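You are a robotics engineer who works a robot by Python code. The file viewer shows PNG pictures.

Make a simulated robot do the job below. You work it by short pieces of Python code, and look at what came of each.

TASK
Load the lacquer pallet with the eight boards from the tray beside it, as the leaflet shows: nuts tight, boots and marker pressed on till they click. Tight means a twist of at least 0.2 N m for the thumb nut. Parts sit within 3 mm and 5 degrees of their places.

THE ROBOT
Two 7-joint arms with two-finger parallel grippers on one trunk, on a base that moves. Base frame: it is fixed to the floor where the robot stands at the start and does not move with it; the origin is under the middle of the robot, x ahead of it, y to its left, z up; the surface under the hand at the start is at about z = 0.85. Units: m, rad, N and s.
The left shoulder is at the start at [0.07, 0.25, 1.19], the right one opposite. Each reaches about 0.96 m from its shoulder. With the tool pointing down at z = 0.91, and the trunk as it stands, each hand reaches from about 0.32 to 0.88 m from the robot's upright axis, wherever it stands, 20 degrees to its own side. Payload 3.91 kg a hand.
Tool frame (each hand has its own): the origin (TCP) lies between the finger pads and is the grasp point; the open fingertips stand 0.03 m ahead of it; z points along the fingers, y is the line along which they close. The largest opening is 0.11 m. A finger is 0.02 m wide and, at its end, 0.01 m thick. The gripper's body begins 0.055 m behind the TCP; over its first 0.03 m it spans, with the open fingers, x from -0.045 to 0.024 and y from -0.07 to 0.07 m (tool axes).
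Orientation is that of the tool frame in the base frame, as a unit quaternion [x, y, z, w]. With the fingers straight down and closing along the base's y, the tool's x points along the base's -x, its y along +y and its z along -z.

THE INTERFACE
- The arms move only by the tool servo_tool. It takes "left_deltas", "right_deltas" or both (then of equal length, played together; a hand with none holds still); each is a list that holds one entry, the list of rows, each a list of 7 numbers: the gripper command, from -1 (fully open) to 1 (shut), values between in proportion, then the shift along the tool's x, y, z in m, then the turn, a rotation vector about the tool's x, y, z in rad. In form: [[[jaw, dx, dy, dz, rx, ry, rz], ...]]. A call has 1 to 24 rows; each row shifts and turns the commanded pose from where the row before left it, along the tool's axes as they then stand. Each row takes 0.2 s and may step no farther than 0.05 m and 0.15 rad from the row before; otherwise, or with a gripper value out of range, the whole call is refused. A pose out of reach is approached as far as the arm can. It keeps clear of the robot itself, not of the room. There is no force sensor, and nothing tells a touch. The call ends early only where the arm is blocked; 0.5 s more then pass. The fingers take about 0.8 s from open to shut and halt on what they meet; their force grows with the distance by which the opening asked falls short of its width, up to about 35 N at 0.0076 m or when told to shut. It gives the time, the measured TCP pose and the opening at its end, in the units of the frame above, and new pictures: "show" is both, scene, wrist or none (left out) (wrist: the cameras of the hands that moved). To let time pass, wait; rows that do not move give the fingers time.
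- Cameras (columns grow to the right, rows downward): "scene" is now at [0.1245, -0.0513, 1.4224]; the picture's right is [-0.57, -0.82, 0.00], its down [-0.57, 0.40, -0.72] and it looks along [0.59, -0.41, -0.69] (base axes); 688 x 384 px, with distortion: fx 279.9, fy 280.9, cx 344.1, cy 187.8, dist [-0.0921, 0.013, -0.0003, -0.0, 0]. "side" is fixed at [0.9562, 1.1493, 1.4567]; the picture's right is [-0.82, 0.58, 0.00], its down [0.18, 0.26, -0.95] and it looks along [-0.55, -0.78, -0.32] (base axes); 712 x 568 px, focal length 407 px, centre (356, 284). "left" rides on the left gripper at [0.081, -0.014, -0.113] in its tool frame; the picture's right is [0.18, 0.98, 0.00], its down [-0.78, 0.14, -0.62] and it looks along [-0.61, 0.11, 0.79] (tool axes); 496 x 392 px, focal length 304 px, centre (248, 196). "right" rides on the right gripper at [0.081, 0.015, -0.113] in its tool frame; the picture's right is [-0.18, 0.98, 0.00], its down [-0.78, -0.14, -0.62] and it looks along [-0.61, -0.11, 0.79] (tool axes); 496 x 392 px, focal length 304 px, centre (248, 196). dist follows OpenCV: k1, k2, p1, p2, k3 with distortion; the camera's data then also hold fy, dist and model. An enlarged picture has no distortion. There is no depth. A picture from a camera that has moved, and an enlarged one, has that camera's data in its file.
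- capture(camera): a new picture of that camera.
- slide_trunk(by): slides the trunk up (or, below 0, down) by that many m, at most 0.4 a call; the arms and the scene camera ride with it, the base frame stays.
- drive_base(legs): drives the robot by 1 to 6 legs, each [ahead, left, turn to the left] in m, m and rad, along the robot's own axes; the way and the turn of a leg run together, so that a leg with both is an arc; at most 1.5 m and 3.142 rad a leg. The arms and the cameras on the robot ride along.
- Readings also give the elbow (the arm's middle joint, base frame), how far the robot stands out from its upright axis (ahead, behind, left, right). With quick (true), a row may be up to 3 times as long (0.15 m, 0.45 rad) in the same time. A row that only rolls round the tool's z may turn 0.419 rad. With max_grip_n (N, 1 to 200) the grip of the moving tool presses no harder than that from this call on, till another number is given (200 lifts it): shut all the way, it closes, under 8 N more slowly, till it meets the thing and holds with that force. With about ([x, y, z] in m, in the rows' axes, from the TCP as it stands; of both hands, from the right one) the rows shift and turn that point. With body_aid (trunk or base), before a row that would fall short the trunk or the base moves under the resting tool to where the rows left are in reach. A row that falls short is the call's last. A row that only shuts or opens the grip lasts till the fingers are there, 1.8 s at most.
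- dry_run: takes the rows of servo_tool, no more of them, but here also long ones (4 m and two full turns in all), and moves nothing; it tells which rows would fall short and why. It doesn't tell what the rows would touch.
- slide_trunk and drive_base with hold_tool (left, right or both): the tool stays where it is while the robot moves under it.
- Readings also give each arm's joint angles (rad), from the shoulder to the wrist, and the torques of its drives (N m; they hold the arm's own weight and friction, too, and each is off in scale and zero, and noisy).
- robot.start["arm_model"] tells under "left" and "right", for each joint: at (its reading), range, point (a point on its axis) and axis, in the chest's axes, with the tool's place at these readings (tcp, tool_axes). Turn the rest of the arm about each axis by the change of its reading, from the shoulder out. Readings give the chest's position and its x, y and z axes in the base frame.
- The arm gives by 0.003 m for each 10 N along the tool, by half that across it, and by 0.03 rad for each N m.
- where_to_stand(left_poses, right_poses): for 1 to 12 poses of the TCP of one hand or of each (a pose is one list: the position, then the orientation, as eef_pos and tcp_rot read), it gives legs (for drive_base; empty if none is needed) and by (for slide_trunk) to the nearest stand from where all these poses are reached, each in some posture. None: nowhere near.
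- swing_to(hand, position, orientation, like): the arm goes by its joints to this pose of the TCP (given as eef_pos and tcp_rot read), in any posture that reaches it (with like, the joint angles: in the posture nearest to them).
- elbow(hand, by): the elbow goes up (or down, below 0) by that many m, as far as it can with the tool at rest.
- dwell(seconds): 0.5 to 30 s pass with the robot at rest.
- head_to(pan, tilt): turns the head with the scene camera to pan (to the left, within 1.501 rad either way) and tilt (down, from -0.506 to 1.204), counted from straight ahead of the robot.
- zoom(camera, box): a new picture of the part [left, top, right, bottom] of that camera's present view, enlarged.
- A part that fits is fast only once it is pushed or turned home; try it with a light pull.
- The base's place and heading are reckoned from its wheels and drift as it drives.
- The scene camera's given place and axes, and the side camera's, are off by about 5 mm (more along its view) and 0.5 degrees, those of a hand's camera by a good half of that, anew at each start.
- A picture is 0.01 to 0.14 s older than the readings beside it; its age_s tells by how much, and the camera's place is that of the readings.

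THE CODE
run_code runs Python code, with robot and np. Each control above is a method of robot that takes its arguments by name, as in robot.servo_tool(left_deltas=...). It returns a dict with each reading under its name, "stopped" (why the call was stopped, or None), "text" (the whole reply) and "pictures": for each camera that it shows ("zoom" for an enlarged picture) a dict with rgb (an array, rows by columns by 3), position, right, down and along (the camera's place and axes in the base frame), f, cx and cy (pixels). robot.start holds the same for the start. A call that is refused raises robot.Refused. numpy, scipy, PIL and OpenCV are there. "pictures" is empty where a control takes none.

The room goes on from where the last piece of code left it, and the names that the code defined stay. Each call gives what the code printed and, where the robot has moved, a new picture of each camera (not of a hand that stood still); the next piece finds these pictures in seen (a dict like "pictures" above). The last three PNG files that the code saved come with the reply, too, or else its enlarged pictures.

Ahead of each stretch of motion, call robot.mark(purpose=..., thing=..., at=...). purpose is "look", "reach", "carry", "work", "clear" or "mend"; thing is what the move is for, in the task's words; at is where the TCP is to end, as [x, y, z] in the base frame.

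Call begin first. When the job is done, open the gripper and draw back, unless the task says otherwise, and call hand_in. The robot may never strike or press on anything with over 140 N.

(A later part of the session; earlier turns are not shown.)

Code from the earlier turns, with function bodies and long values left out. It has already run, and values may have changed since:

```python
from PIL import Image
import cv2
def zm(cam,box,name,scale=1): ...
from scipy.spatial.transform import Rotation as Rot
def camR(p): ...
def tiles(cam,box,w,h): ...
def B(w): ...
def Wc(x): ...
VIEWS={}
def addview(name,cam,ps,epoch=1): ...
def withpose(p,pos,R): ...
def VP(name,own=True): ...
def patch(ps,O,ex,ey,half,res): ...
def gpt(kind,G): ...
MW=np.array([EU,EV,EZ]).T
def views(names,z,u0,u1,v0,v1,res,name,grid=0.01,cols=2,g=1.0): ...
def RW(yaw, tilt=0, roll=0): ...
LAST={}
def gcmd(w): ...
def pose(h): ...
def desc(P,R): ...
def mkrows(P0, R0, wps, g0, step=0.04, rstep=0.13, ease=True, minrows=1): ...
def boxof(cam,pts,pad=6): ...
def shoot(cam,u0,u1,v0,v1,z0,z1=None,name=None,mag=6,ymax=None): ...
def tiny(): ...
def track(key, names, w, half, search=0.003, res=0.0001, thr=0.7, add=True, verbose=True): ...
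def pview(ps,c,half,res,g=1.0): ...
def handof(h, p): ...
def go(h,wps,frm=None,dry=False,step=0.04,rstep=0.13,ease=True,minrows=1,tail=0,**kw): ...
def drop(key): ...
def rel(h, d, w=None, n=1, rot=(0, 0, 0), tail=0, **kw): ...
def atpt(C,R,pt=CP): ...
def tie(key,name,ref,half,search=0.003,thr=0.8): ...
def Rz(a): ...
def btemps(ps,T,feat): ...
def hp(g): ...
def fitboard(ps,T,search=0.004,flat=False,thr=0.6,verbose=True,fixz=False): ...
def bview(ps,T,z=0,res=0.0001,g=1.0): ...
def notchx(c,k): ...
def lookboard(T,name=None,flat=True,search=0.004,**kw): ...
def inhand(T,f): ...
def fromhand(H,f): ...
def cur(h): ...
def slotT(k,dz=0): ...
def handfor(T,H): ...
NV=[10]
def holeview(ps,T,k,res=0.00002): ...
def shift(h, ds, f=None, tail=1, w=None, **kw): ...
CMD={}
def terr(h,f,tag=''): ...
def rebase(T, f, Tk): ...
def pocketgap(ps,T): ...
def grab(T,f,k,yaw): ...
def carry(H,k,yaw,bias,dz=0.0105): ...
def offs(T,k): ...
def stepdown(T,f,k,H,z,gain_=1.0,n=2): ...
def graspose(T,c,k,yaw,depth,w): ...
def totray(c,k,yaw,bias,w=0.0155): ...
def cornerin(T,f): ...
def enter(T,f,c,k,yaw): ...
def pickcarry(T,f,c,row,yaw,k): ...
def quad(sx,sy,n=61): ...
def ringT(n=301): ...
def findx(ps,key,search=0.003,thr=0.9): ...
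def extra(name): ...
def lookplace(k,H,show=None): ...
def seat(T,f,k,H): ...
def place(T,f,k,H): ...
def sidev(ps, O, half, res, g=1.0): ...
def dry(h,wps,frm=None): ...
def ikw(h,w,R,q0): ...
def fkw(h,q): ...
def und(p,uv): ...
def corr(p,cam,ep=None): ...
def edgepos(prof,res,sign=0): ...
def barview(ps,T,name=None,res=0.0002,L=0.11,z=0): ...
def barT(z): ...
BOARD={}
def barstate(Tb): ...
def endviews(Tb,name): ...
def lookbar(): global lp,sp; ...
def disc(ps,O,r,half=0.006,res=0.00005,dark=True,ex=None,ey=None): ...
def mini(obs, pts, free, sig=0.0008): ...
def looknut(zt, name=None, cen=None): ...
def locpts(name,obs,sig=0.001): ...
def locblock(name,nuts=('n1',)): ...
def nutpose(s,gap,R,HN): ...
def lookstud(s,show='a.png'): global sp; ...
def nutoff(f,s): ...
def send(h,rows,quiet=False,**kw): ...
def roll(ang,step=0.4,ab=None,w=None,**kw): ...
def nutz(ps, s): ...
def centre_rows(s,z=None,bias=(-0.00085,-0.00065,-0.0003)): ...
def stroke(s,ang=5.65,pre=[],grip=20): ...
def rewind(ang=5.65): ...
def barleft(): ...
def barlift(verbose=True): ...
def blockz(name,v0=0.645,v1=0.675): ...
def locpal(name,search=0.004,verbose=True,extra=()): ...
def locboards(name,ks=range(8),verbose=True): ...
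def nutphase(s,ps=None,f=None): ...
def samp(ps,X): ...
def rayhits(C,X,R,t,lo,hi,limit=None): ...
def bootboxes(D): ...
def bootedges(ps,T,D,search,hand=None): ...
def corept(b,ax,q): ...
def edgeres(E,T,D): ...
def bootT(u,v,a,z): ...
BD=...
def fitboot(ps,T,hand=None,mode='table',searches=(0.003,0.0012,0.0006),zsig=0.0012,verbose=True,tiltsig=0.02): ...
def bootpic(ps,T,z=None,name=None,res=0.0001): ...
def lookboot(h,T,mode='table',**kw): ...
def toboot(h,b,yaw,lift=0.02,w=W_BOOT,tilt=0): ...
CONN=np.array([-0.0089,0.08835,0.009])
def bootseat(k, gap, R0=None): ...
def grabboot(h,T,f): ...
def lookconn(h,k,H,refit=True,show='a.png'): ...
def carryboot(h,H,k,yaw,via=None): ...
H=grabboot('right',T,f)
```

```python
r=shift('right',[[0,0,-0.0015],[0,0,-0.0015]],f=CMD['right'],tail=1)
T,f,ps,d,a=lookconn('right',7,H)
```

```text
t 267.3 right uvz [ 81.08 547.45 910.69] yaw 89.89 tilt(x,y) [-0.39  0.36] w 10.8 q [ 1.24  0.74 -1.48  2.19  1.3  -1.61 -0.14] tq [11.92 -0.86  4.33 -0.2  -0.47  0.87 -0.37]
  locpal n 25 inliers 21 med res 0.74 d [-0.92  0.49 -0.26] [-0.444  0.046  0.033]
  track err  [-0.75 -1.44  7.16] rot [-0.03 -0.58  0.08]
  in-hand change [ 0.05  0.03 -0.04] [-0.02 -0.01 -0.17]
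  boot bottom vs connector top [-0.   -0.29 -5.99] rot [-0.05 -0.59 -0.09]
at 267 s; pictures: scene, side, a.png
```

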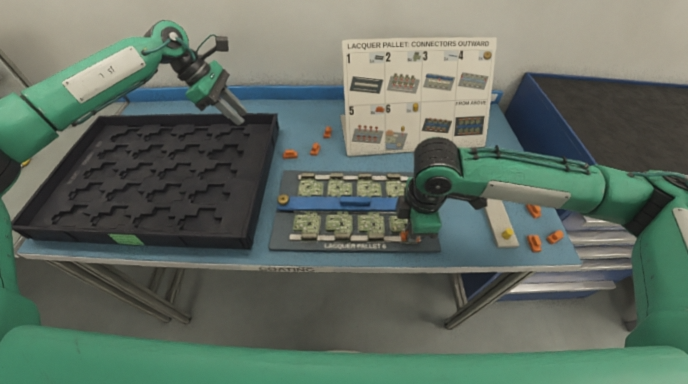

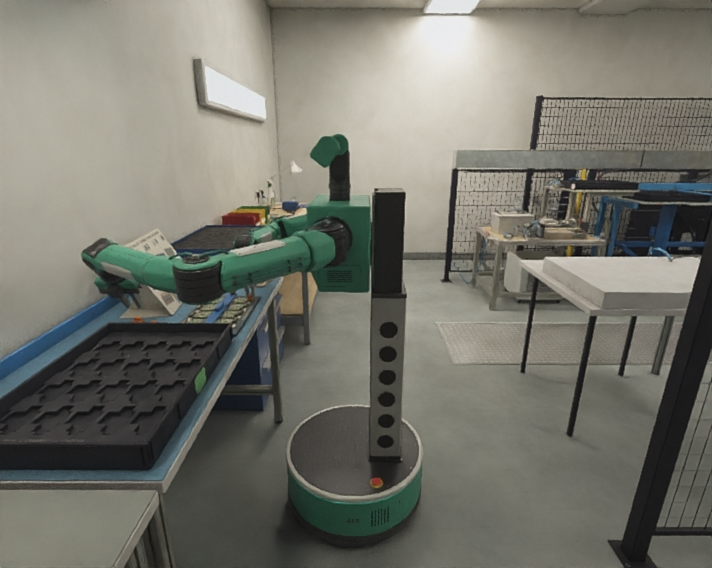

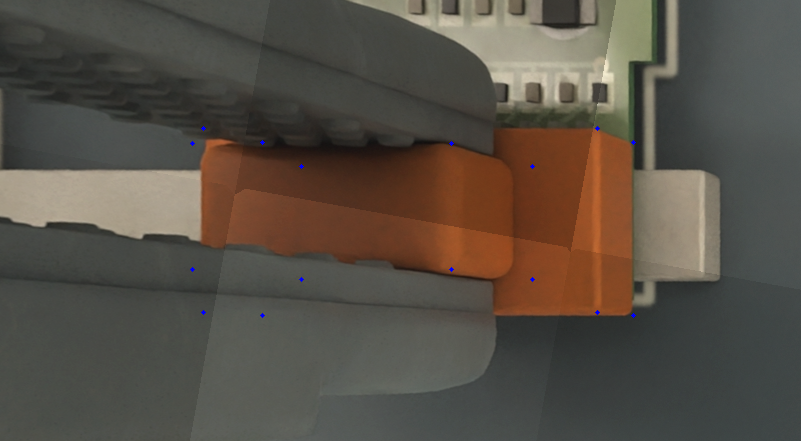

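```python
robot.mark(purpose="work",thing="light pull on the boot",at=list(B([0.081,0.549,0.915])))
r=shift('right',[[0,0,0.004],[0,0,0.003]],f=CMD['right'],tail=0)
r=shift('right',[[0,0,0],[0,0,0.002],[0,0,0.002],[0,0,0.001]],f=CMD['right'],tail=1,max_grip_n=3)
Tseat=T
def lookseat(h,k,T0,show='a.png'):
    NV[0]+=1;n='V%d'%NV[0];addview(n,h,tiles(h,[20,0,476,240],90,71))
    ks=[j for j in range(8) if abs(j%4-k%4)<=1]
    ps=locboards(n,ks);f=handof(h,ps[0]);terr(h,f)
    T=fitboot(ps,T0,(f,LAST[h][h+'_grip_width']),'free',searches=(0.002,0.001,0.0006),zsig=0.003,verbose=True,tiltsig=0.01)
    if T is None: return T0,f,ps
    S=bootseat(k,0,T[0]);d=Wc(T[1]-S[1]);a=np.degrees(Wc(Rot.from_matrix(T[0]@S[0].T).as_rotvec()));print('  boot bottom vs connector top',(d*1000).round(2),'rot',a.round(2),'in tool',(inhand(T,f)[1]*1000).round(2))
    if show: bootpic(ps,T,name=show)
    return T,f,ps
T,f,ps=lookseat('right',7,Tseat)
```

```text
t 268.0 right uvz [ 80.96 547.57 910.74] yaw 89.88 tilt(x,y) [-0.46  0.39] w 10.8 q [ 1.25  0.73 -1.48  2.2   1.3  -1.62 -0.14] tq [18.86 -0.28 10.42  1.59 -0.38  0.49 -0.38]
t 269.2 right uvz [ 82.44 547.26 913.23] yaw 89.93 tilt(x,y) [-0.23  0.22] w 11.9 q [ 1.25  0.74 -1.47  2.2   1.31 -1.61 -0.14] tq [18.92  0.83 10.05  2.78  0.01  0.   -0.38]
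  locpal n 25 inliers 22 med res 0.81 d [-1.88  1.09  1.21] [-0.309 -0.003  0.047]
  track err  [-0.62 -1.13 -0.66] rot [ 0.09 -0.3   0.14]
  boot n 39 med 0.18 [ 81.62 548.35 874.53] [-0.09 -0.61 -0.14]
  boot bottom vs connector top [ 0.19 -0.08 -1.95] rot [-0.14 -0.61 -0.12] in tool [ 0.24  0.25 39.6 ]
at 269 s; pictures: scene, right, side, a.png
```

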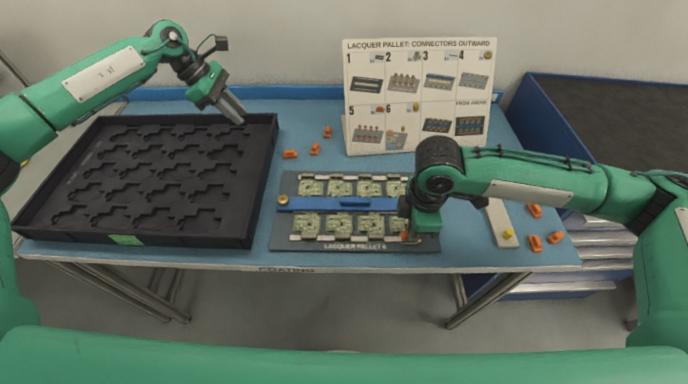

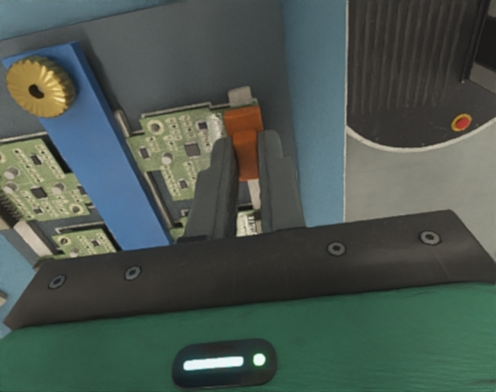

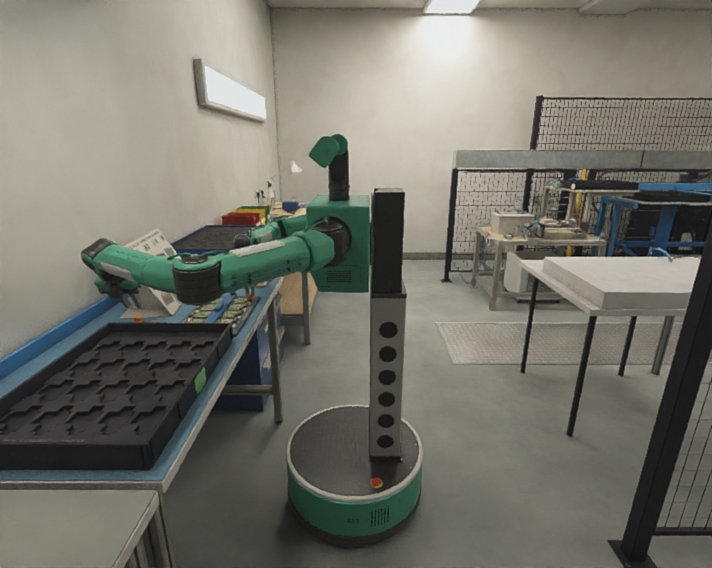

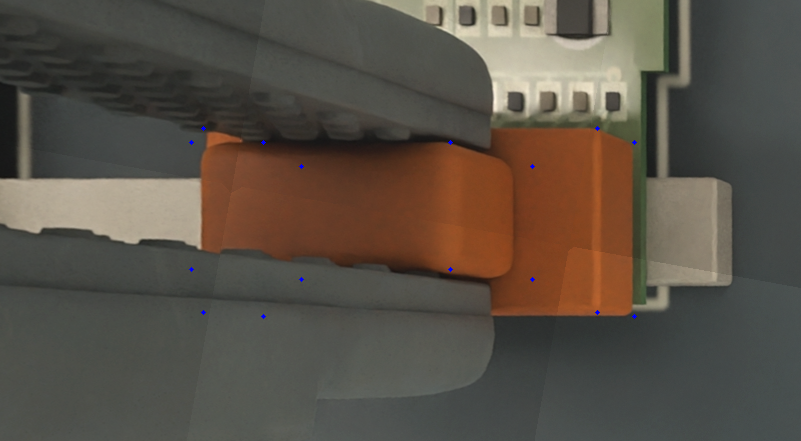

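```python
robot.mark(purpose="mend",thing="lift the loose boot clear to press it home again",at=list(B([0.081,0.549,0.919])))
r=shift('right',[[0,0,0.001],[0,0,0.002],[0,0,0.002]],f=CMD['right'],tail=1,max_grip_n=35)
T,f,ps,d,a=lookconn('right',7,H)
am=robot.start['arm_model']['right'];print(type(am), am if not isinstance(am,dict) else {k_:(v_ if k_!='joints' else v_[:1]) for k_,v_ in am.items()})
print([k_ for k_ in r.keys()])
```

```text
t 270.3 right uvz [ 81.94 548.23 919.8 ] yaw 90.00 tilt(x,y) [-0.17  0.18] w 10.8 q [ 1.26  0.74 -1.47  2.21  1.32 -1.62 -0.14] tq [17.68  0.1   9.61  2.66  0.1   0.09 -0.4 ]
  locpal n 27 inliers 23 med res 0.96 d [-0.42  0.71 -0.23] [-0.04  -0.011  0.012]
  track err  [-0.11 -0.78 -0.24] rot [ 0.01 -0.03  0.17]
  in-hand change [0.28 0.19 0.04] [ 0.   -0.   -0.36]
  boot bottom vs connector top [0.49 0.24 3.52] rot [ 0.01 -0.03 -0.19]
<class 'dict'> {'at': [-0.02251, 1.94168, 0.19775, 2.00102, 1.97659, -1.56416, 0.47002], 'range': [[-1.15192, 2.96706], [-0.40143, 2.56563], [-2.56563, 2.56563], [0.03491, 2.51327], [-2.86234, 2.86234], [-2.00713, 2.00713], [-3.00197, 3.00197]], 'point': [[0.0659, -0.172, 0.0009], [0.0659, -0.2476, 0.0011], [0.0668, -0.3594, 0.0448], [0.0884, -0.6187, 0.15], [0.2022, -0.5813, 0.1577], [0.4265, -0.4672, 0.157], [0.4268, -0.4674, 0.102]], 'axis': [[0.0, -1.0, 0.002], [-0.9998, 0.0, 0.0192], [0.0069, -0.9313, 0.3642], [-0.179, 0.3572, 0.9167], [0.8913, 0.4535, -0.0027], [0.4535, -0.8912, 0.0053], [0.0059, -0.0029, -1.0]], 'slides': [False, False, False, False, False, False, False], 'tcp': [0.4276, -0.4678, -0.033], 'tool_axes': [[-1.0, -0.0007, -0.0059], [-0.0007, 1.0, -0.0029], [0.0059, -0.0029, -1.0]]}
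['stopped', 'text', 'time', 'left_eef_pos', 'left_tcp_rot', 'left_grip_width', 'left_joint angles', 'left_joint torques', 'left_elbow', 'right_eef_pos', 'right_tcp_rot', 'right_grip_width', 'right_joint angles', 'right_joint torques', 'right_elbow', "right joints allow a turn about the tool's z of", 'trunk travel left (down, up)', 'robot x, y, heading', 'stands out', 'chest position', 'chest axes', 'head pan, tilt', 'pictures']
at 270 s; pictures: scene, right, side, a.png
```

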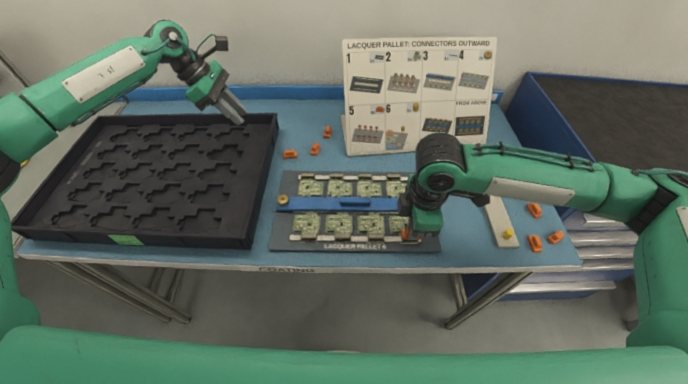

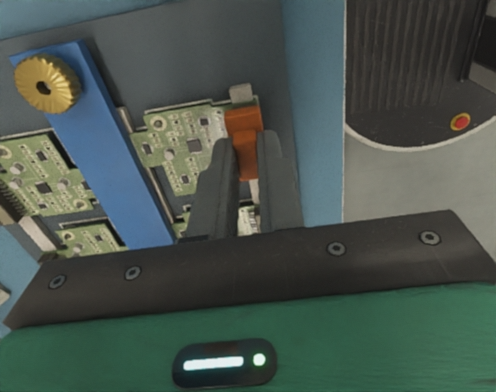

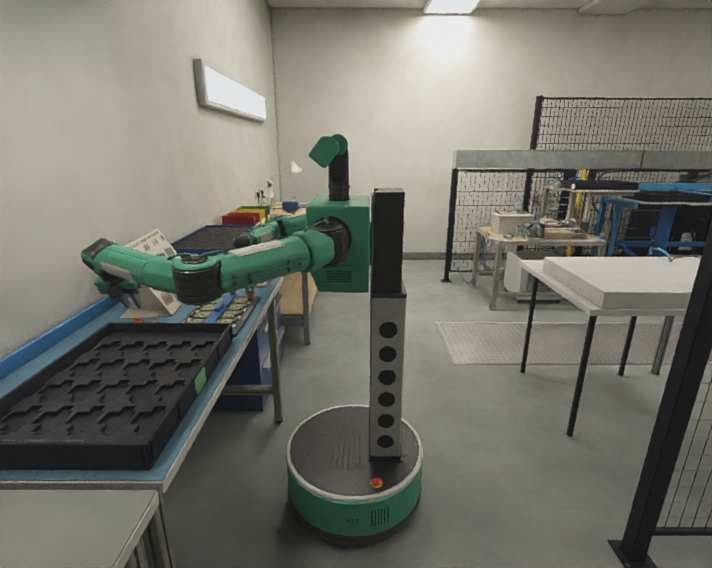

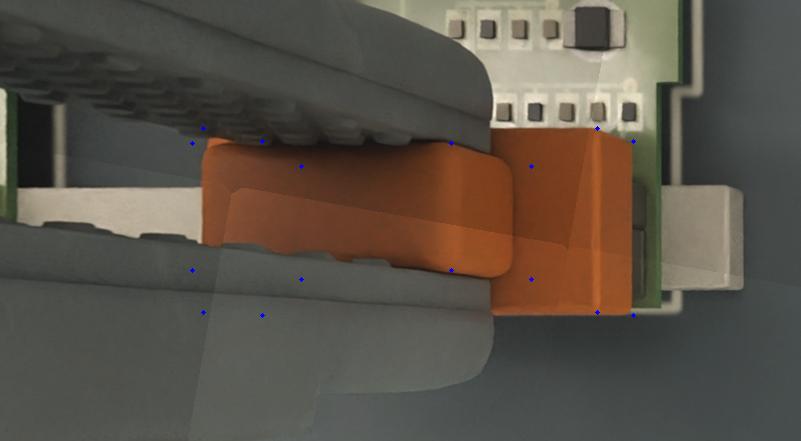

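```python
def jac(h,r):
    am=robot.start['arm_model'][h];q=np.array(r[h+'_joint angles'])-am['at'];pts=np.array(am['point'],float);ax=np.array(am['axis'],float);tcp=np.array(am['tcp'],float)
    for i in range(7):
        Ri=Rot.from_rotvec(ax[i]/np.linalg.norm(ax[i])*q[i]).as_matrix();o=pts[i].copy()
        pts[i+1:]=(pts[i+1:]-o)@Ri.T+o;ax[i+1:]=ax[i+1:]@Ri.T;tcp=Ri@(tcp-o)+o
    A=np.array(r['chest axes'],float).reshape(3,3)
    Jv=np.cross(ax,tcp-pts)@A;Jw=ax@A
    return Jv,Jw,np.array(r['chest position'])+tcp@A
Jv,Jw,tc=jac('right',r);print(tc,r['right_eef_pos']);print((Jv@MW).round(3))
def force(h,r,tq0):
    Jv,Jw,_=jac(h,r);dt=np.array(r[h+'_joint torques'])-tq0
    s=np.array([0.6,0.6,0.5,0.5,0.2,0.2,0.1])
    F=np.linalg.lstsq((Jv@MW)/s[:,None],-dt/s,rcond=None)[0];return F
for tq in ([17.41,0.47,10.04,1.73,-0.21,0.5,-0.41],[16.18,-0.31,8.39,2.03,-0.19,0.73,-0.37],[13.85,-0.22,6.28,1.61,-0.14,0.79,-0.32],[11.92,-0.86,4.33,-0.2,-0.47,0.87,-0.37],[18.86,-0.28,10.42,1.59,-0.38,0.49,-0.38],[18.92,0.83,10.05,2.78,0.01,0,-0.38]):
    rr=dict(r);rr['right_joint torques']=tq;print(force('right',rr,np.array([18.0,0.5,9.85,2.55,0.1,0.1,-0.41])).round(1))
zm('scene',[345,95,420,150],'a.png');zm('scene',[415,95,490,150],'b.png')
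```

```text
[ 0.4033 -0.3764  0.9216] [0.4058, -0.3811, 0.92]
[[ 0.004  0.27   0.358]
 [ 0.426  0.097 -0.033]
 [-0.105  0.209  0.318]
 [-0.11  -0.337  0.092]
 [-0.026 -0.188 -0.   ]
 [-0.188  0.026 -0.001]
 [ 0.     0.     0.   ]]
[ 1.5 -2.1  2.3]
[ 3.  -1.6  6.3]
[ 3.3 -1.3 12.7]
[ 4.1 -3.6 20.4]
[ 1.9 -3.   0.4]
[-0.7 -0.1 -1.7]
at 270 s; pictures: a.png, b.png
```

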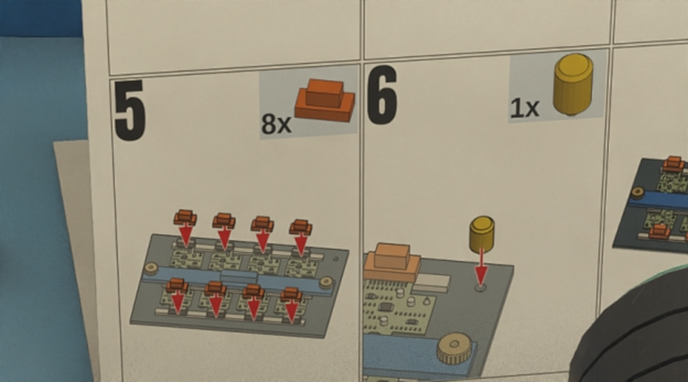

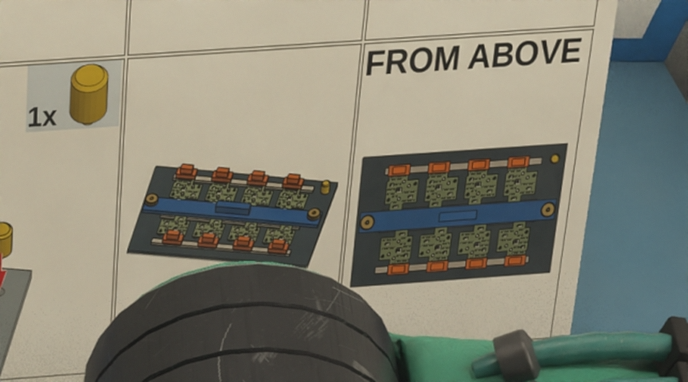

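```python
H=inhand(T,f)
robot.mark(purpose="work",thing="press boot onto its connector till it clicks",at=list(B([0.081,0.549,0.908])))
TQ0=np.array([18.0,0.5,9.85,2.55,0.1,0.1,-0.41])
r=shift('right',[[-0.0001,-0.0001,-0.002],[0,0,-0.003],[0,0,-0.003],[0,0,-0.003],[0,0,-0.003],[0,0,-0.003],[0,0,-0.003]],f=CMD['right'],tail=1)
print('F',force('right',r,TQ0).round(1))
T,f,ps,d,a=lookconn('right',7,H)
```

```text
t 272.0 right uvz [ 81.61 547.28 911.31] yaw 89.92 tilt(x,y) [0.14 0.23] w 10.8 q [ 1.24  0.74 -1.48  2.2   1.29 -1.61 -0.14] tq [ 6.86 -0.67  0.45 -0.51 -0.34  1.27 -0.46]
F [ 5.8 -2.7 32.8]
  locpal n 25 inliers 22 med res 1.01 d [-1.23  0.58 -0.79] [-0.293  0.033  0.008]
  track err  [-0.68 -1.53 10.42] rot [ 0.42 -0.32  0.09]
  in-hand change [ 0.01 -0.08 -0.05] [-0.03 -0.01 -0.04]
  boot bottom vs connector top [ 0.03 -0.25 -5.78] rot [ 0.39 -0.32 -0.31]
at 272 s; pictures: scene, right, side, a.png
```

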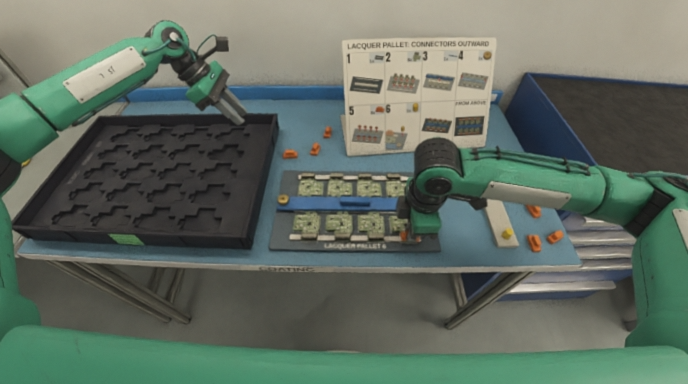

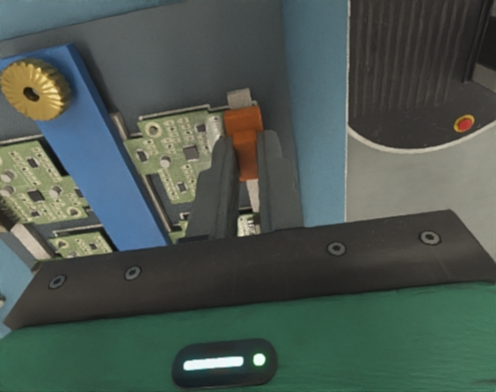

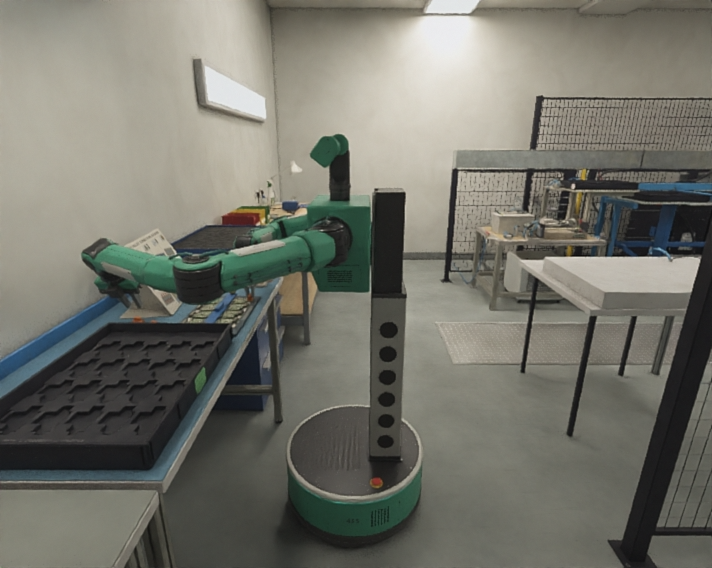

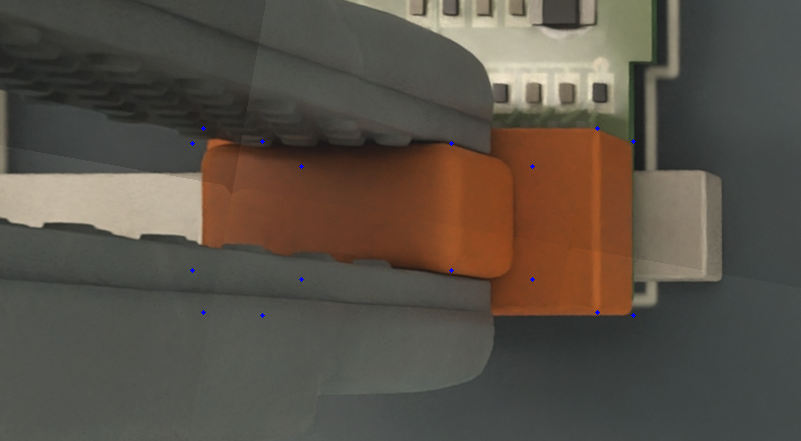

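```python
Tseat=T
robot.mark(purpose="work",thing="light pull on the boot",at=list(B([0.081,0.549,0.914])))
r=shift('right',[[0,0,0.005],[0,0,0.0045]],f=CMD['right'],tail=1)
print('F',force('right',r,TQ0).round(1))
T,f,ps=lookseat('right',7,Tseat)
r=shift('right',[[0,0,0],[0,0,0],[0,0,0]],f=CMD['right'],tail=0,max_grip_n=1)
print('F',force('right',r,TQ0).round(1))
T,f,ps=lookseat('right',7,Tseat)
r=shift('right',[[0,0,0.001],[0,0,0.001],[0,0,0.001]],f=CMD['right'],tail=1)
print('F',force('right',r,TQ0).round(1))
T,f,ps=lookseat('right',7,Tseat)
```

```text
t 272.8 right uvz [ 81.94 548.67 909.95] yaw 89.83 tilt(x,y) [-0.17  0.36] w 10.8 q [ 1.24  0.74 -1.47  2.2   1.3  -1.61 -0.14] tq [16.63 -0.24  8.94  1.49 -0.42  0.63 -0.5 ]
F [ 2.6 -2.8  5.7]
  locpal n 25 inliers 21 med res 0.95 d [-1.44 -0.65  0.93] [-0.287 -0.004  0.108]
  track err  [-0.65 -1.47  1.31] rot [ 0.14 -0.42  0.1 ]
  boot n 39 med 0.28 [ 81.66 548.07 871.35] [-0.32 -0.35  0.3 ]
  boot bottom vs connector top [ 0.22 -0.36 -5.12] rot [ 0.3  -0.35 -0.35] in tool [ 0.31  0.13 39.25]
t 274.0 right uvz [ 81.66 548.15 911.39] yaw 89.87 tilt(x,y) [-0.38  0.08] w 11.9 q [ 1.24  0.74 -1.47  2.2   1.3  -1.61 -0.14] tq [18.17 -0.08  9.13  2.01 -0.22  0.31 -0.36]
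F [ 1.1 -1.6  2.2]
  locpal n 25 inliers 22 med res 1.12 d [-1.27  0.04 -1.23] [-0.263  0.015  0.068]
  track err  [-0.77 -1.29  0.6 ] rot [-0.09 -0.13  0.1 ]
  boot n 39 med 0.24 [ 81.54 548.16 871.01] [-0.4  -0.34  0.31]
  boot bottom vs connector top [ 0.11 -0.27 -5.47] rot [ 0.31 -0.34 -0.43] in tool [ 0.52  0.05 38.88]
t 274.9 right uvz [ 81.34 547.68 911.25] yaw 89.90 tilt(x,y) [-0.67  0.35] w 12.0 q [ 1.24  0.73 -1.47  2.2   1.31 -1.62 -0.14] tq [19.9   0.01 11.6   2.74 -0.39  0.36 -0.4 ]
F [ 1.2 -2.1 -3.9]
  locpal n 25 inliers 23 med res 1.11 d [-1.67  0.11  0.19] [-0.598 -0.027  0.083]
  track err  [-0.98 -1.26 -1.41] rot [-0.16 -0.65  0.14]
  boot n 40 med 0.32 [ 81.81 548.07 872.27] [-0.53 -0.36  0.28]
  boot bottom vs connector top [ 0.37 -0.36 -4.21] rot [ 0.28 -0.36 -0.56] in tool [ 0.66  0.13 38.62]
at 275 s; pictures: scene, side, a.png
```

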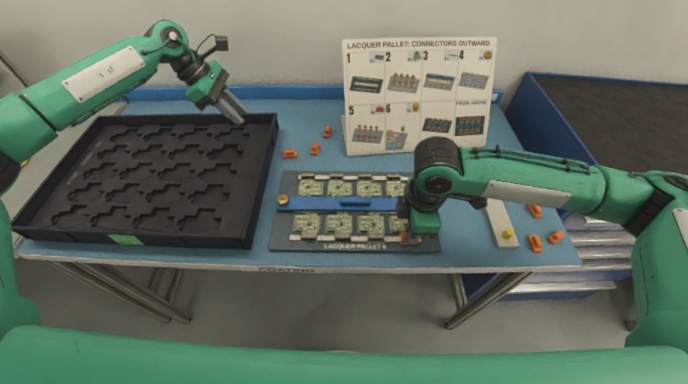

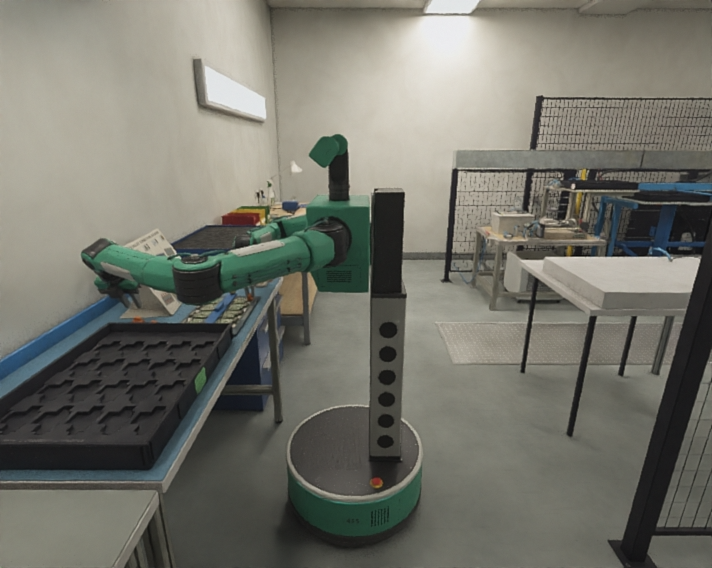

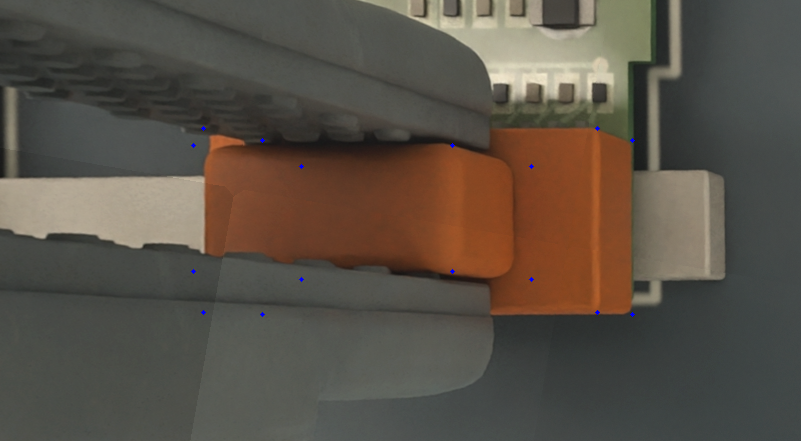

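```python
def rawmos(name,box=(190,70,300,200),s=6):
    ps=VIEWS[name]['ps'];p0=ps[0];cam=VIEWS[name]['cam']
    pr=robot.capture(camera=cam)['pictures'][cam]
    # plane normal to the view, in the stored camera's own frame
    return ps
def camcrop(name,box,s=6):
    v=VIEWS[name];ps=v['ps'];p=ps[0];f0=304.0;cx,cy=248,196
    # all tiles share the camera's axes?
    R=camR(p);c=np.array([(box[0]+box[2])/2-cx,(box[1]+box[3])/2-cy,f0])/f0
    ex,ey,ez=p['right'],p['down'],p['along'];O=p['position']+c[0]*ex+c[1]*ey+c[2]*ez
    return patch(ps,O,ex,-ey,((box[2]-box[0])/2/f0,(box[3]-box[1])/2/f0),1/f0/s)
ims={n:camcrop(n,(180,70,300,200)) for n in ['V85','V86','V87','V88']}
Image.fromarray(np.hstack([ims['V85'],ims['V88']])).save('a.png')
```

```text
at 275 s; pictures: a.png
```

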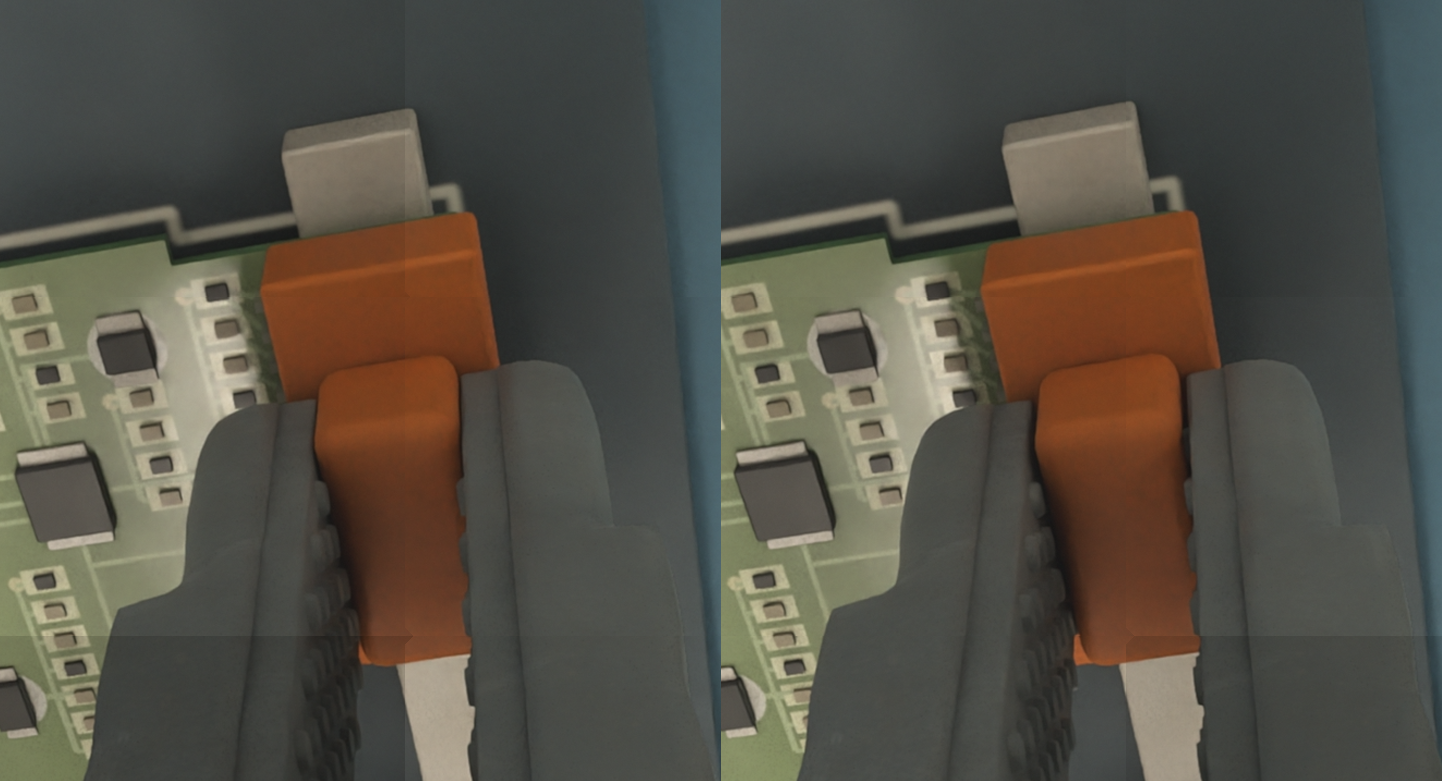

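```python
r=shift('right',[[0,0,0.001],[0,0,0.001]],f=CMD['right'],tail=1)
print('F',force('right',r,TQ0).round(1))
T,f,ps=lookseat('right',7,Tseat,show=None)
ims['V89']=camcrop('V89',(180,70,300,200))
Image.fromarray(np.hstack([ims['V85'],ims['V89']])).save('a.png')
```

```text
t 276.0 right uvz [ 82.5  548.25 914.41] yaw 89.84 tilt(x,y) [-0.37  0.21] w 11.9 q [ 1.25  0.74 -1.47  2.2   1.31 -1.62 -0.14] tq [17.61  0.47  9.48  2.73  0.03  0.03 -0.35]
F [-0.2  0.2  0.9]
  locpal n 26 inliers 24 med res 1.23 d [-1.83  0.27 -0.54] [-0.264  0.001  0.148]
  track err  [-0.46 -1.14 -0.68] rot [-0.08 -0.25  0.15]
  boot n 41 med 0.25 [ 81.9  548.33 873.94] [-0.22 -0.35  0.29]
  boot bottom vs connector top [ 0.47 -0.1  -2.54] rot [ 0.29 -0.36 -0.25] in tool [ 0.49  0.04 39.67]
at 276 s; pictures: scene, side, a.png
```

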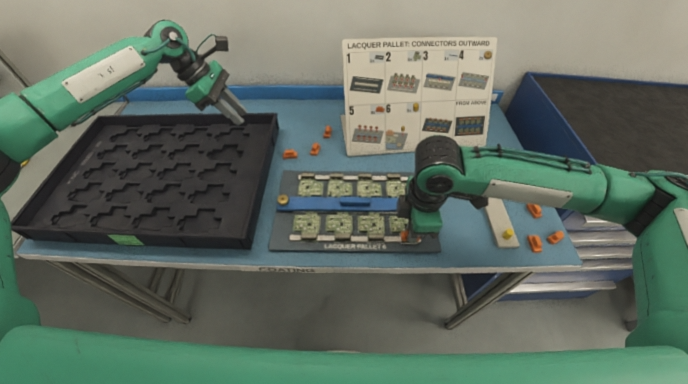

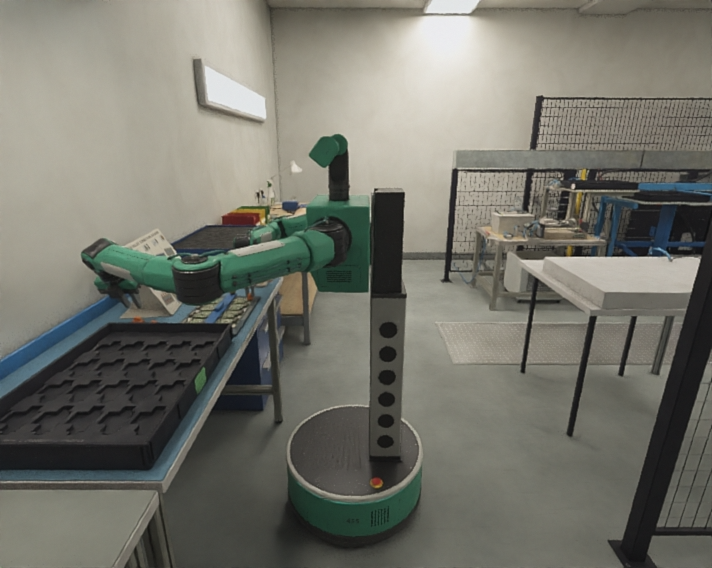

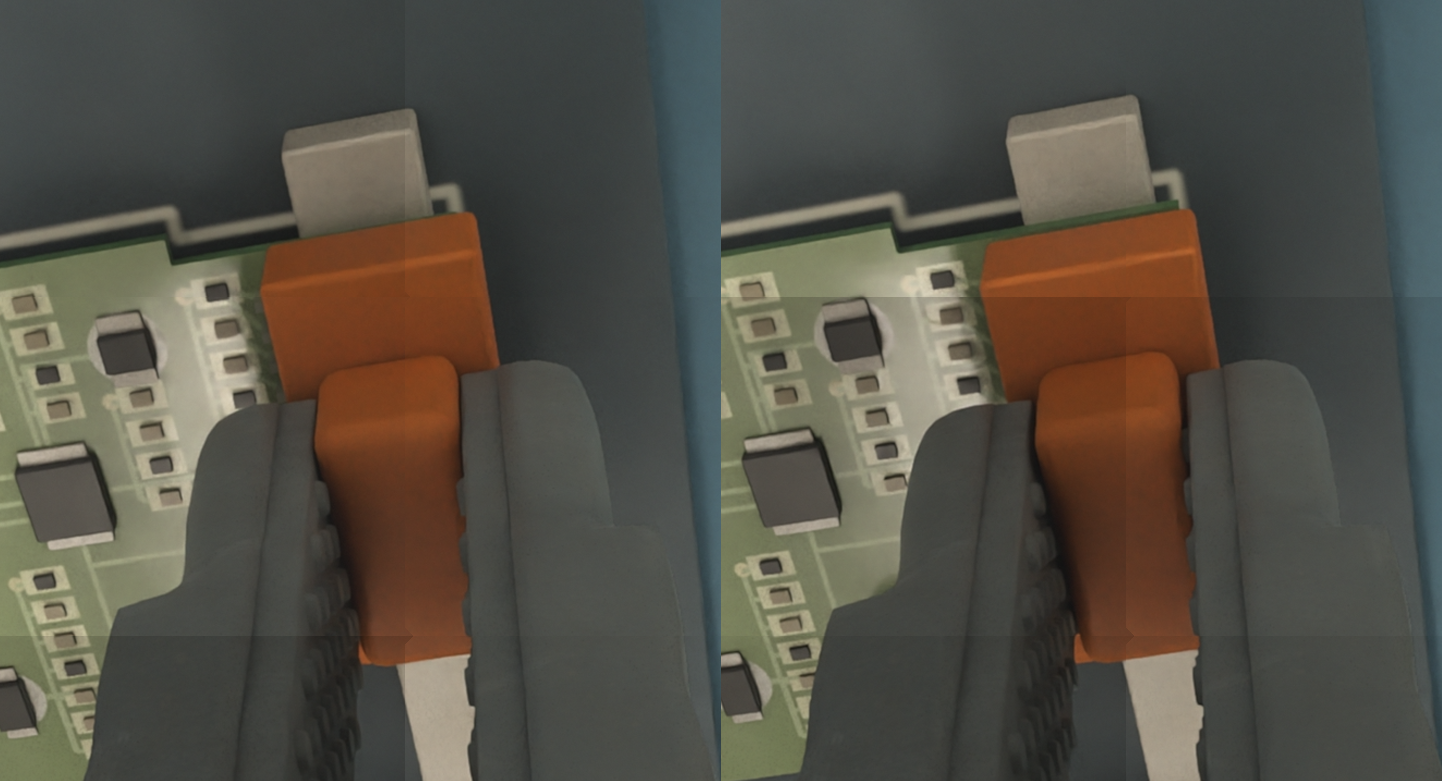

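```python
robot.mark(purpose="mend",thing="lift the freed boot clear to press it home again",at=list(B([0.081,0.549,0.920])))
r=shift('right',[[0,0,0.001],[0,0,0.0025],[0,0,0.002]],f=CMD['right'],tail=1,max_grip_n=35)
T,f,ps,d,a=lookconn('right',7,H)
print(inhand(T,f)[1]*1000)
```

```text
t 277.1 right uvz [ 80.55 549.13 919.53] yaw 89.84 tilt(x,y) [-0.51  0.24] w 10.7 q [ 1.25  0.74 -1.46  2.2   1.32 -1.63 -0.14] tq [18.11  0.82  9.58  2.62  0.21  0.07 -0.4 ]
  locpal n 28 inliers 24 med res 1.53 d [-0.16 -0.55 -0.32] [-0.299 -0.039  0.173]
  track err  [-0.79 -0.92 -0.83] rot [-0.16 -0.29  0.17]
  in-hand change [ 0.19 -0.13  0.16] [0.03 0.01 0.06]
  boot bottom vs connector top [0.09 0.02 2.77] rot [-0.13 -0.29 -0.12]
[ 0.4131  0.0906 39.7125]
at 277 s; pictures: scene, right, side, a.png
```

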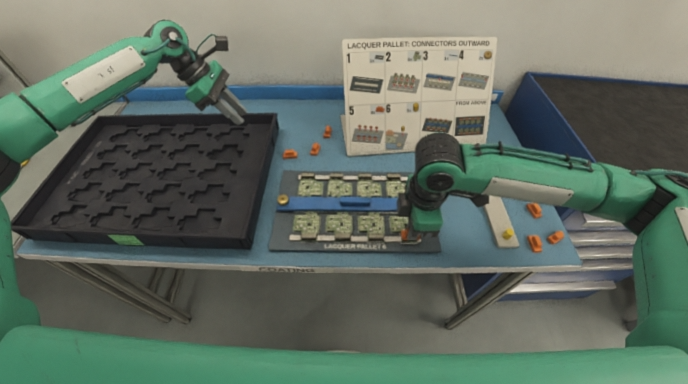

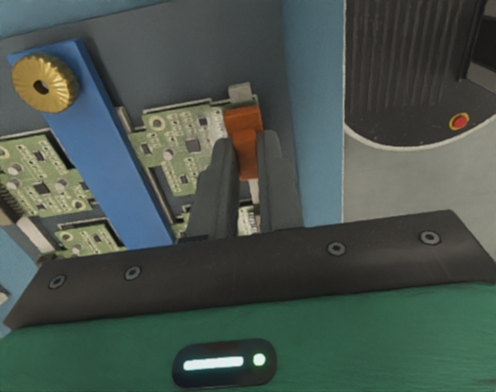

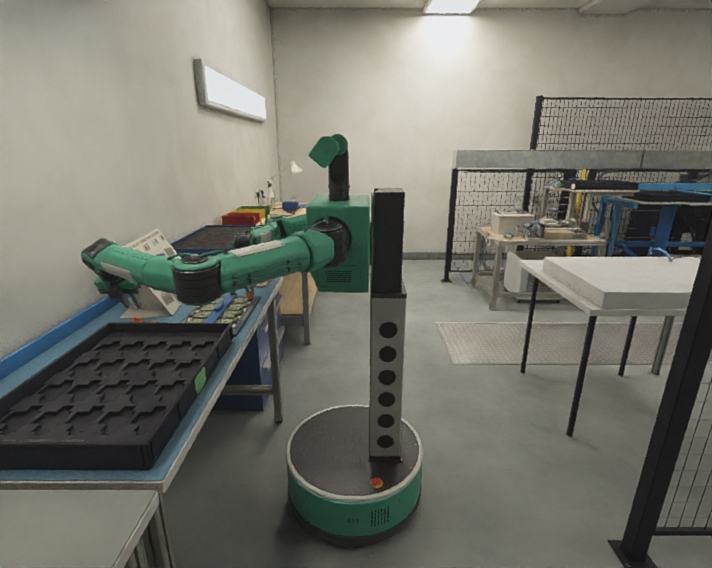

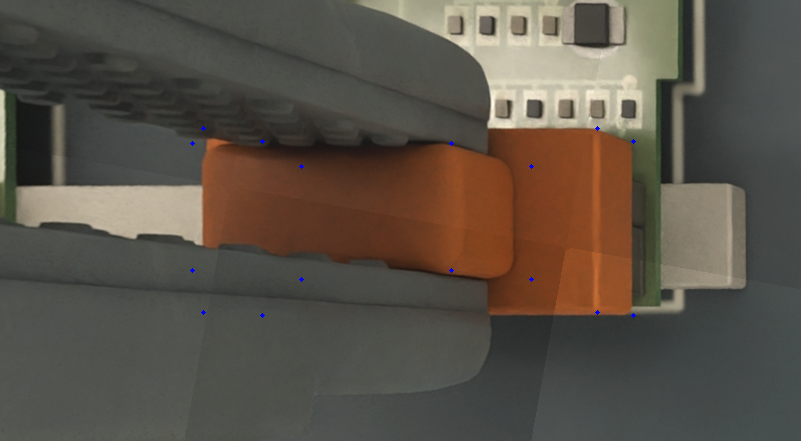

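```python
H=inhand(T,f)
SEAT=0.006
def pressboot(h,k,H,f,d,E=0.0085,g=0.7):
    e=Wc(f[0]-CMD[h][0])[2];tot=d[2]+SEAT+E-e
    robot.mark(purpose="work",thing="press boot onto its connector till it clicks",at=list(f[0]-[0,0,d[2]+SEAT]))
    first=min(0.0015,max(d[2]-0.0008,0.0003));n=int(np.ceil((tot-first)/0.003))
    r=shift(h,[[-g*d[0],-g*d[1],-first]]+[[0,0,-(tot-first)/n]]*n,f=CMD[h],tail=1)
    print('  F',force(h,r,TQF[h]).round(1))
    return lookconn(h,k,H,show=None)
def eshift(a,b):
    g=lambda x:cv2.GaussianBlur(cv2.cvtColor(x,cv2.COLOR_RGB2GRAY).astype(np.float32),(0,0),1.0)
    hp=lambda x:x-cv2.GaussianBlur(x,(0,0),12)
    A,Bb=hp(g(a)),hp(g(b));m=22;res=cv2.matchTemplate(Bb,A[m:-m,m:-m],cv2.TM_CCOEFF_NORMED);y,x=np.unravel_index(res.argmax(),res.shape)
    if not(0<x<2*m and 0<y<2*m): return np.array([np.nan,np.nan]),res.max()
    sub=lambda l,c,r:0.5*(l-r)/(l-2*c+r)
    return np.array([x+sub(*res[y,x-1:x+2])-m,-(y+sub(*res[y-1:y+2,x])-m)]),res.max()
def pullcmp(h,k,n0,n1,T,f,name='a.png'):
    ps0=VP(n0);p=ps0[0];ps1=[withpose(q,p['position'],camR(p)) for q in VP(n1)]
    ex=f[1][:,0]*[1,1,0];ex/=np.linalg.norm(ex);ey=np.cross([0,0,1],ex);Tb=BOARD[k];inw=-Tb[0][:,1];c=Tb[1]+Tb[0]@(CONN*[1,1,0]);out=[]
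    for tag,O,half in(('board',c+ex*0.013+inw*0.019,(0.009,0.008)),('boot',T[1]+[0,0,BD[2]]+ex*0.0195,(0.0045,0.0115)),('pallet',c+ex*0.03-[0,0,0.003],(0.009,0.012))):
        a,b=patch(ps0,O,ex,ey,half,0.00007),patch(ps1,O,ex,ey,half,0.00007);s,q=eshift(a,b);print('  ',tag,'shift mm',(s*0.07).round(2),'q %.2f'%q);out.append(s*0.07)
    Image.fromarray(np.hstack([camcrop(n,(180,70,300,200) if h=='right' else (196,70,316,200)) for n in(n0,n1)])).save(name);return out
def pullboot(h,k,H,T,f,x=0.0016):
    n0='V%d'%NV[0];e=Wc(f[0]-CMD[h][0])[2]
    robot.mark(purpose="work",thing="light pull on the boot",at=list(f[0]+[0,0,0.0005]))
    r=shift(h,[[0,0,(e-0.001)*0.55],[0,0,(e-0.001)*0.45],[0,0,(x+0.001)*0.6],[0,0,(x+0.001)*0.4]],f=CMD[h],tail=1)
    print('  F',force(h,r,TQF[h]).round(1))
    o=lookconn(h,k,H,show=None);pullcmp(h,k,n0,'V%d'%NV[0],T,f);return o
TQF={'right':np.array(LAST['right']['right_joint torques'])}
for a_,b_ in(('V85','V88'),('V85','V89')): pullcmp('right',7,a_,b_,Tseat,handof('right',VP('V85')[0]))
T,f,ps,d,a=pressboot('right',7,H,f,d)
```

```text
board shift mm [0.15 0.04] q 0.91
   boot shift mm [ 0.11 -0.02] q 0.95
   pallet shift mm [ 0.58 -0.08] q 0.97
   board shift mm [ 1.11 -0.73] q 0.90
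   boot shift mm [0.26 0.07] q 0.84
   pallet shift mm [ 1.11 -0.46] q 0.91
t 278.8 right uvz [ 81.55 547.41 911.06] yaw 89.92 tilt(x,y) [-0.26  0.34] w 10.7 q [ 1.24  0.74 -1.47  2.2   1.3  -1.62 -0.14] tq [ 9.58  0.27  2.08  0.01 -0.09  0.4  -0.4 ]
  F [ 2.1 -1.4 24.9]
  locpal n 25 inliers 21 med res 1.34 d [-1.83  0.28 -0.1 ] [-0.492 -0.     0.051]
  track err  [-1.01 -1.48  8.79] rot [ 0.16 -0.57  0.13]
  in-hand change [-0.   -0.06  0.01] [-0.01 -0.   -0.15]
  boot bottom vs connector top [-0.01 -0.28 -5.72] rot [ 0.19 -0.56 -0.32]
at 279 s; pictures: scene, right, side, a.png
```

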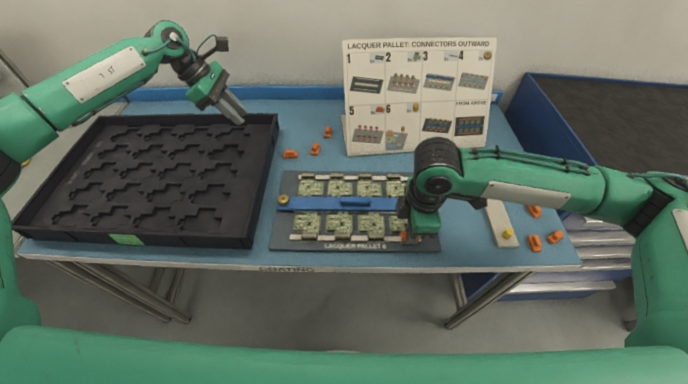

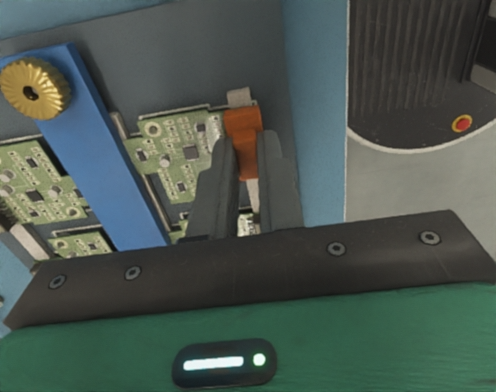

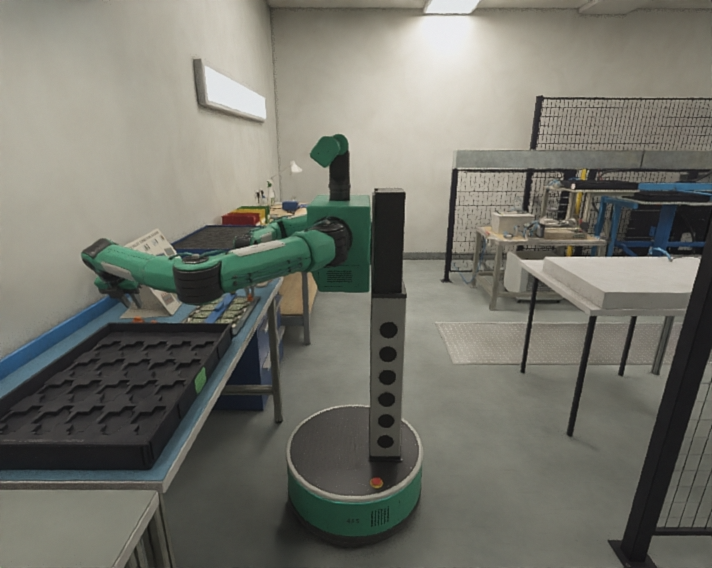

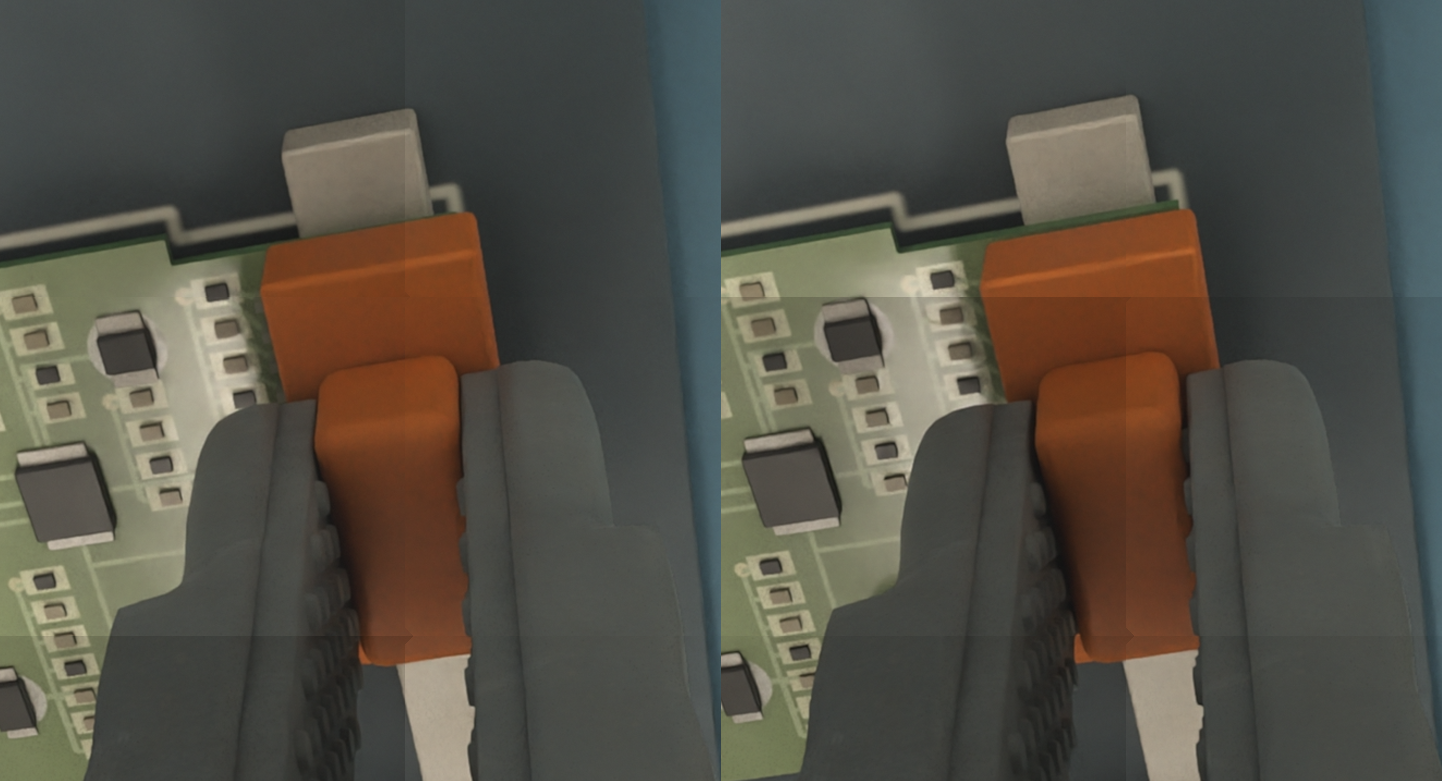

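```python
o=pullboot('right',7,H,T,f,x=0.0017)
```

```text
t 279.9 right uvz [ 81.63 547.98 911.13] yaw 89.95 tilt(x,y) [-0.42  0.33] w 10.7 q [ 1.24  0.74 -1.47  2.2   1.3  -1.62 -0.14] tq [18.05  1.98  9.96  2.73  0.07 -0.19 -0.31]
  F [-1.7 -0.2 -0.8]
  locpal n 25 inliers 22 med res 1.24 d [-1.97 -0.3   0.05] [-0.545 -0.     0.044]
  track err  [-0.97 -1.42 -1.54] rot [ 0.04 -0.61  0.15]
  in-hand change [-0.01 -0.06  0.01] [-0.   -0.   -0.16]
  boot bottom vs connector top [ 0.06 -0.3  -5.56] rot [ 0.07 -0.61 -0.3 ]
   board shift mm [-0.01  0.01] q 0.99
   boot shift mm [0.01 0.  ] q 0.97
   pallet shift mm [-0.05 -0.04] q 0.98
at 280 s; pictures: scene, side, a.png
```

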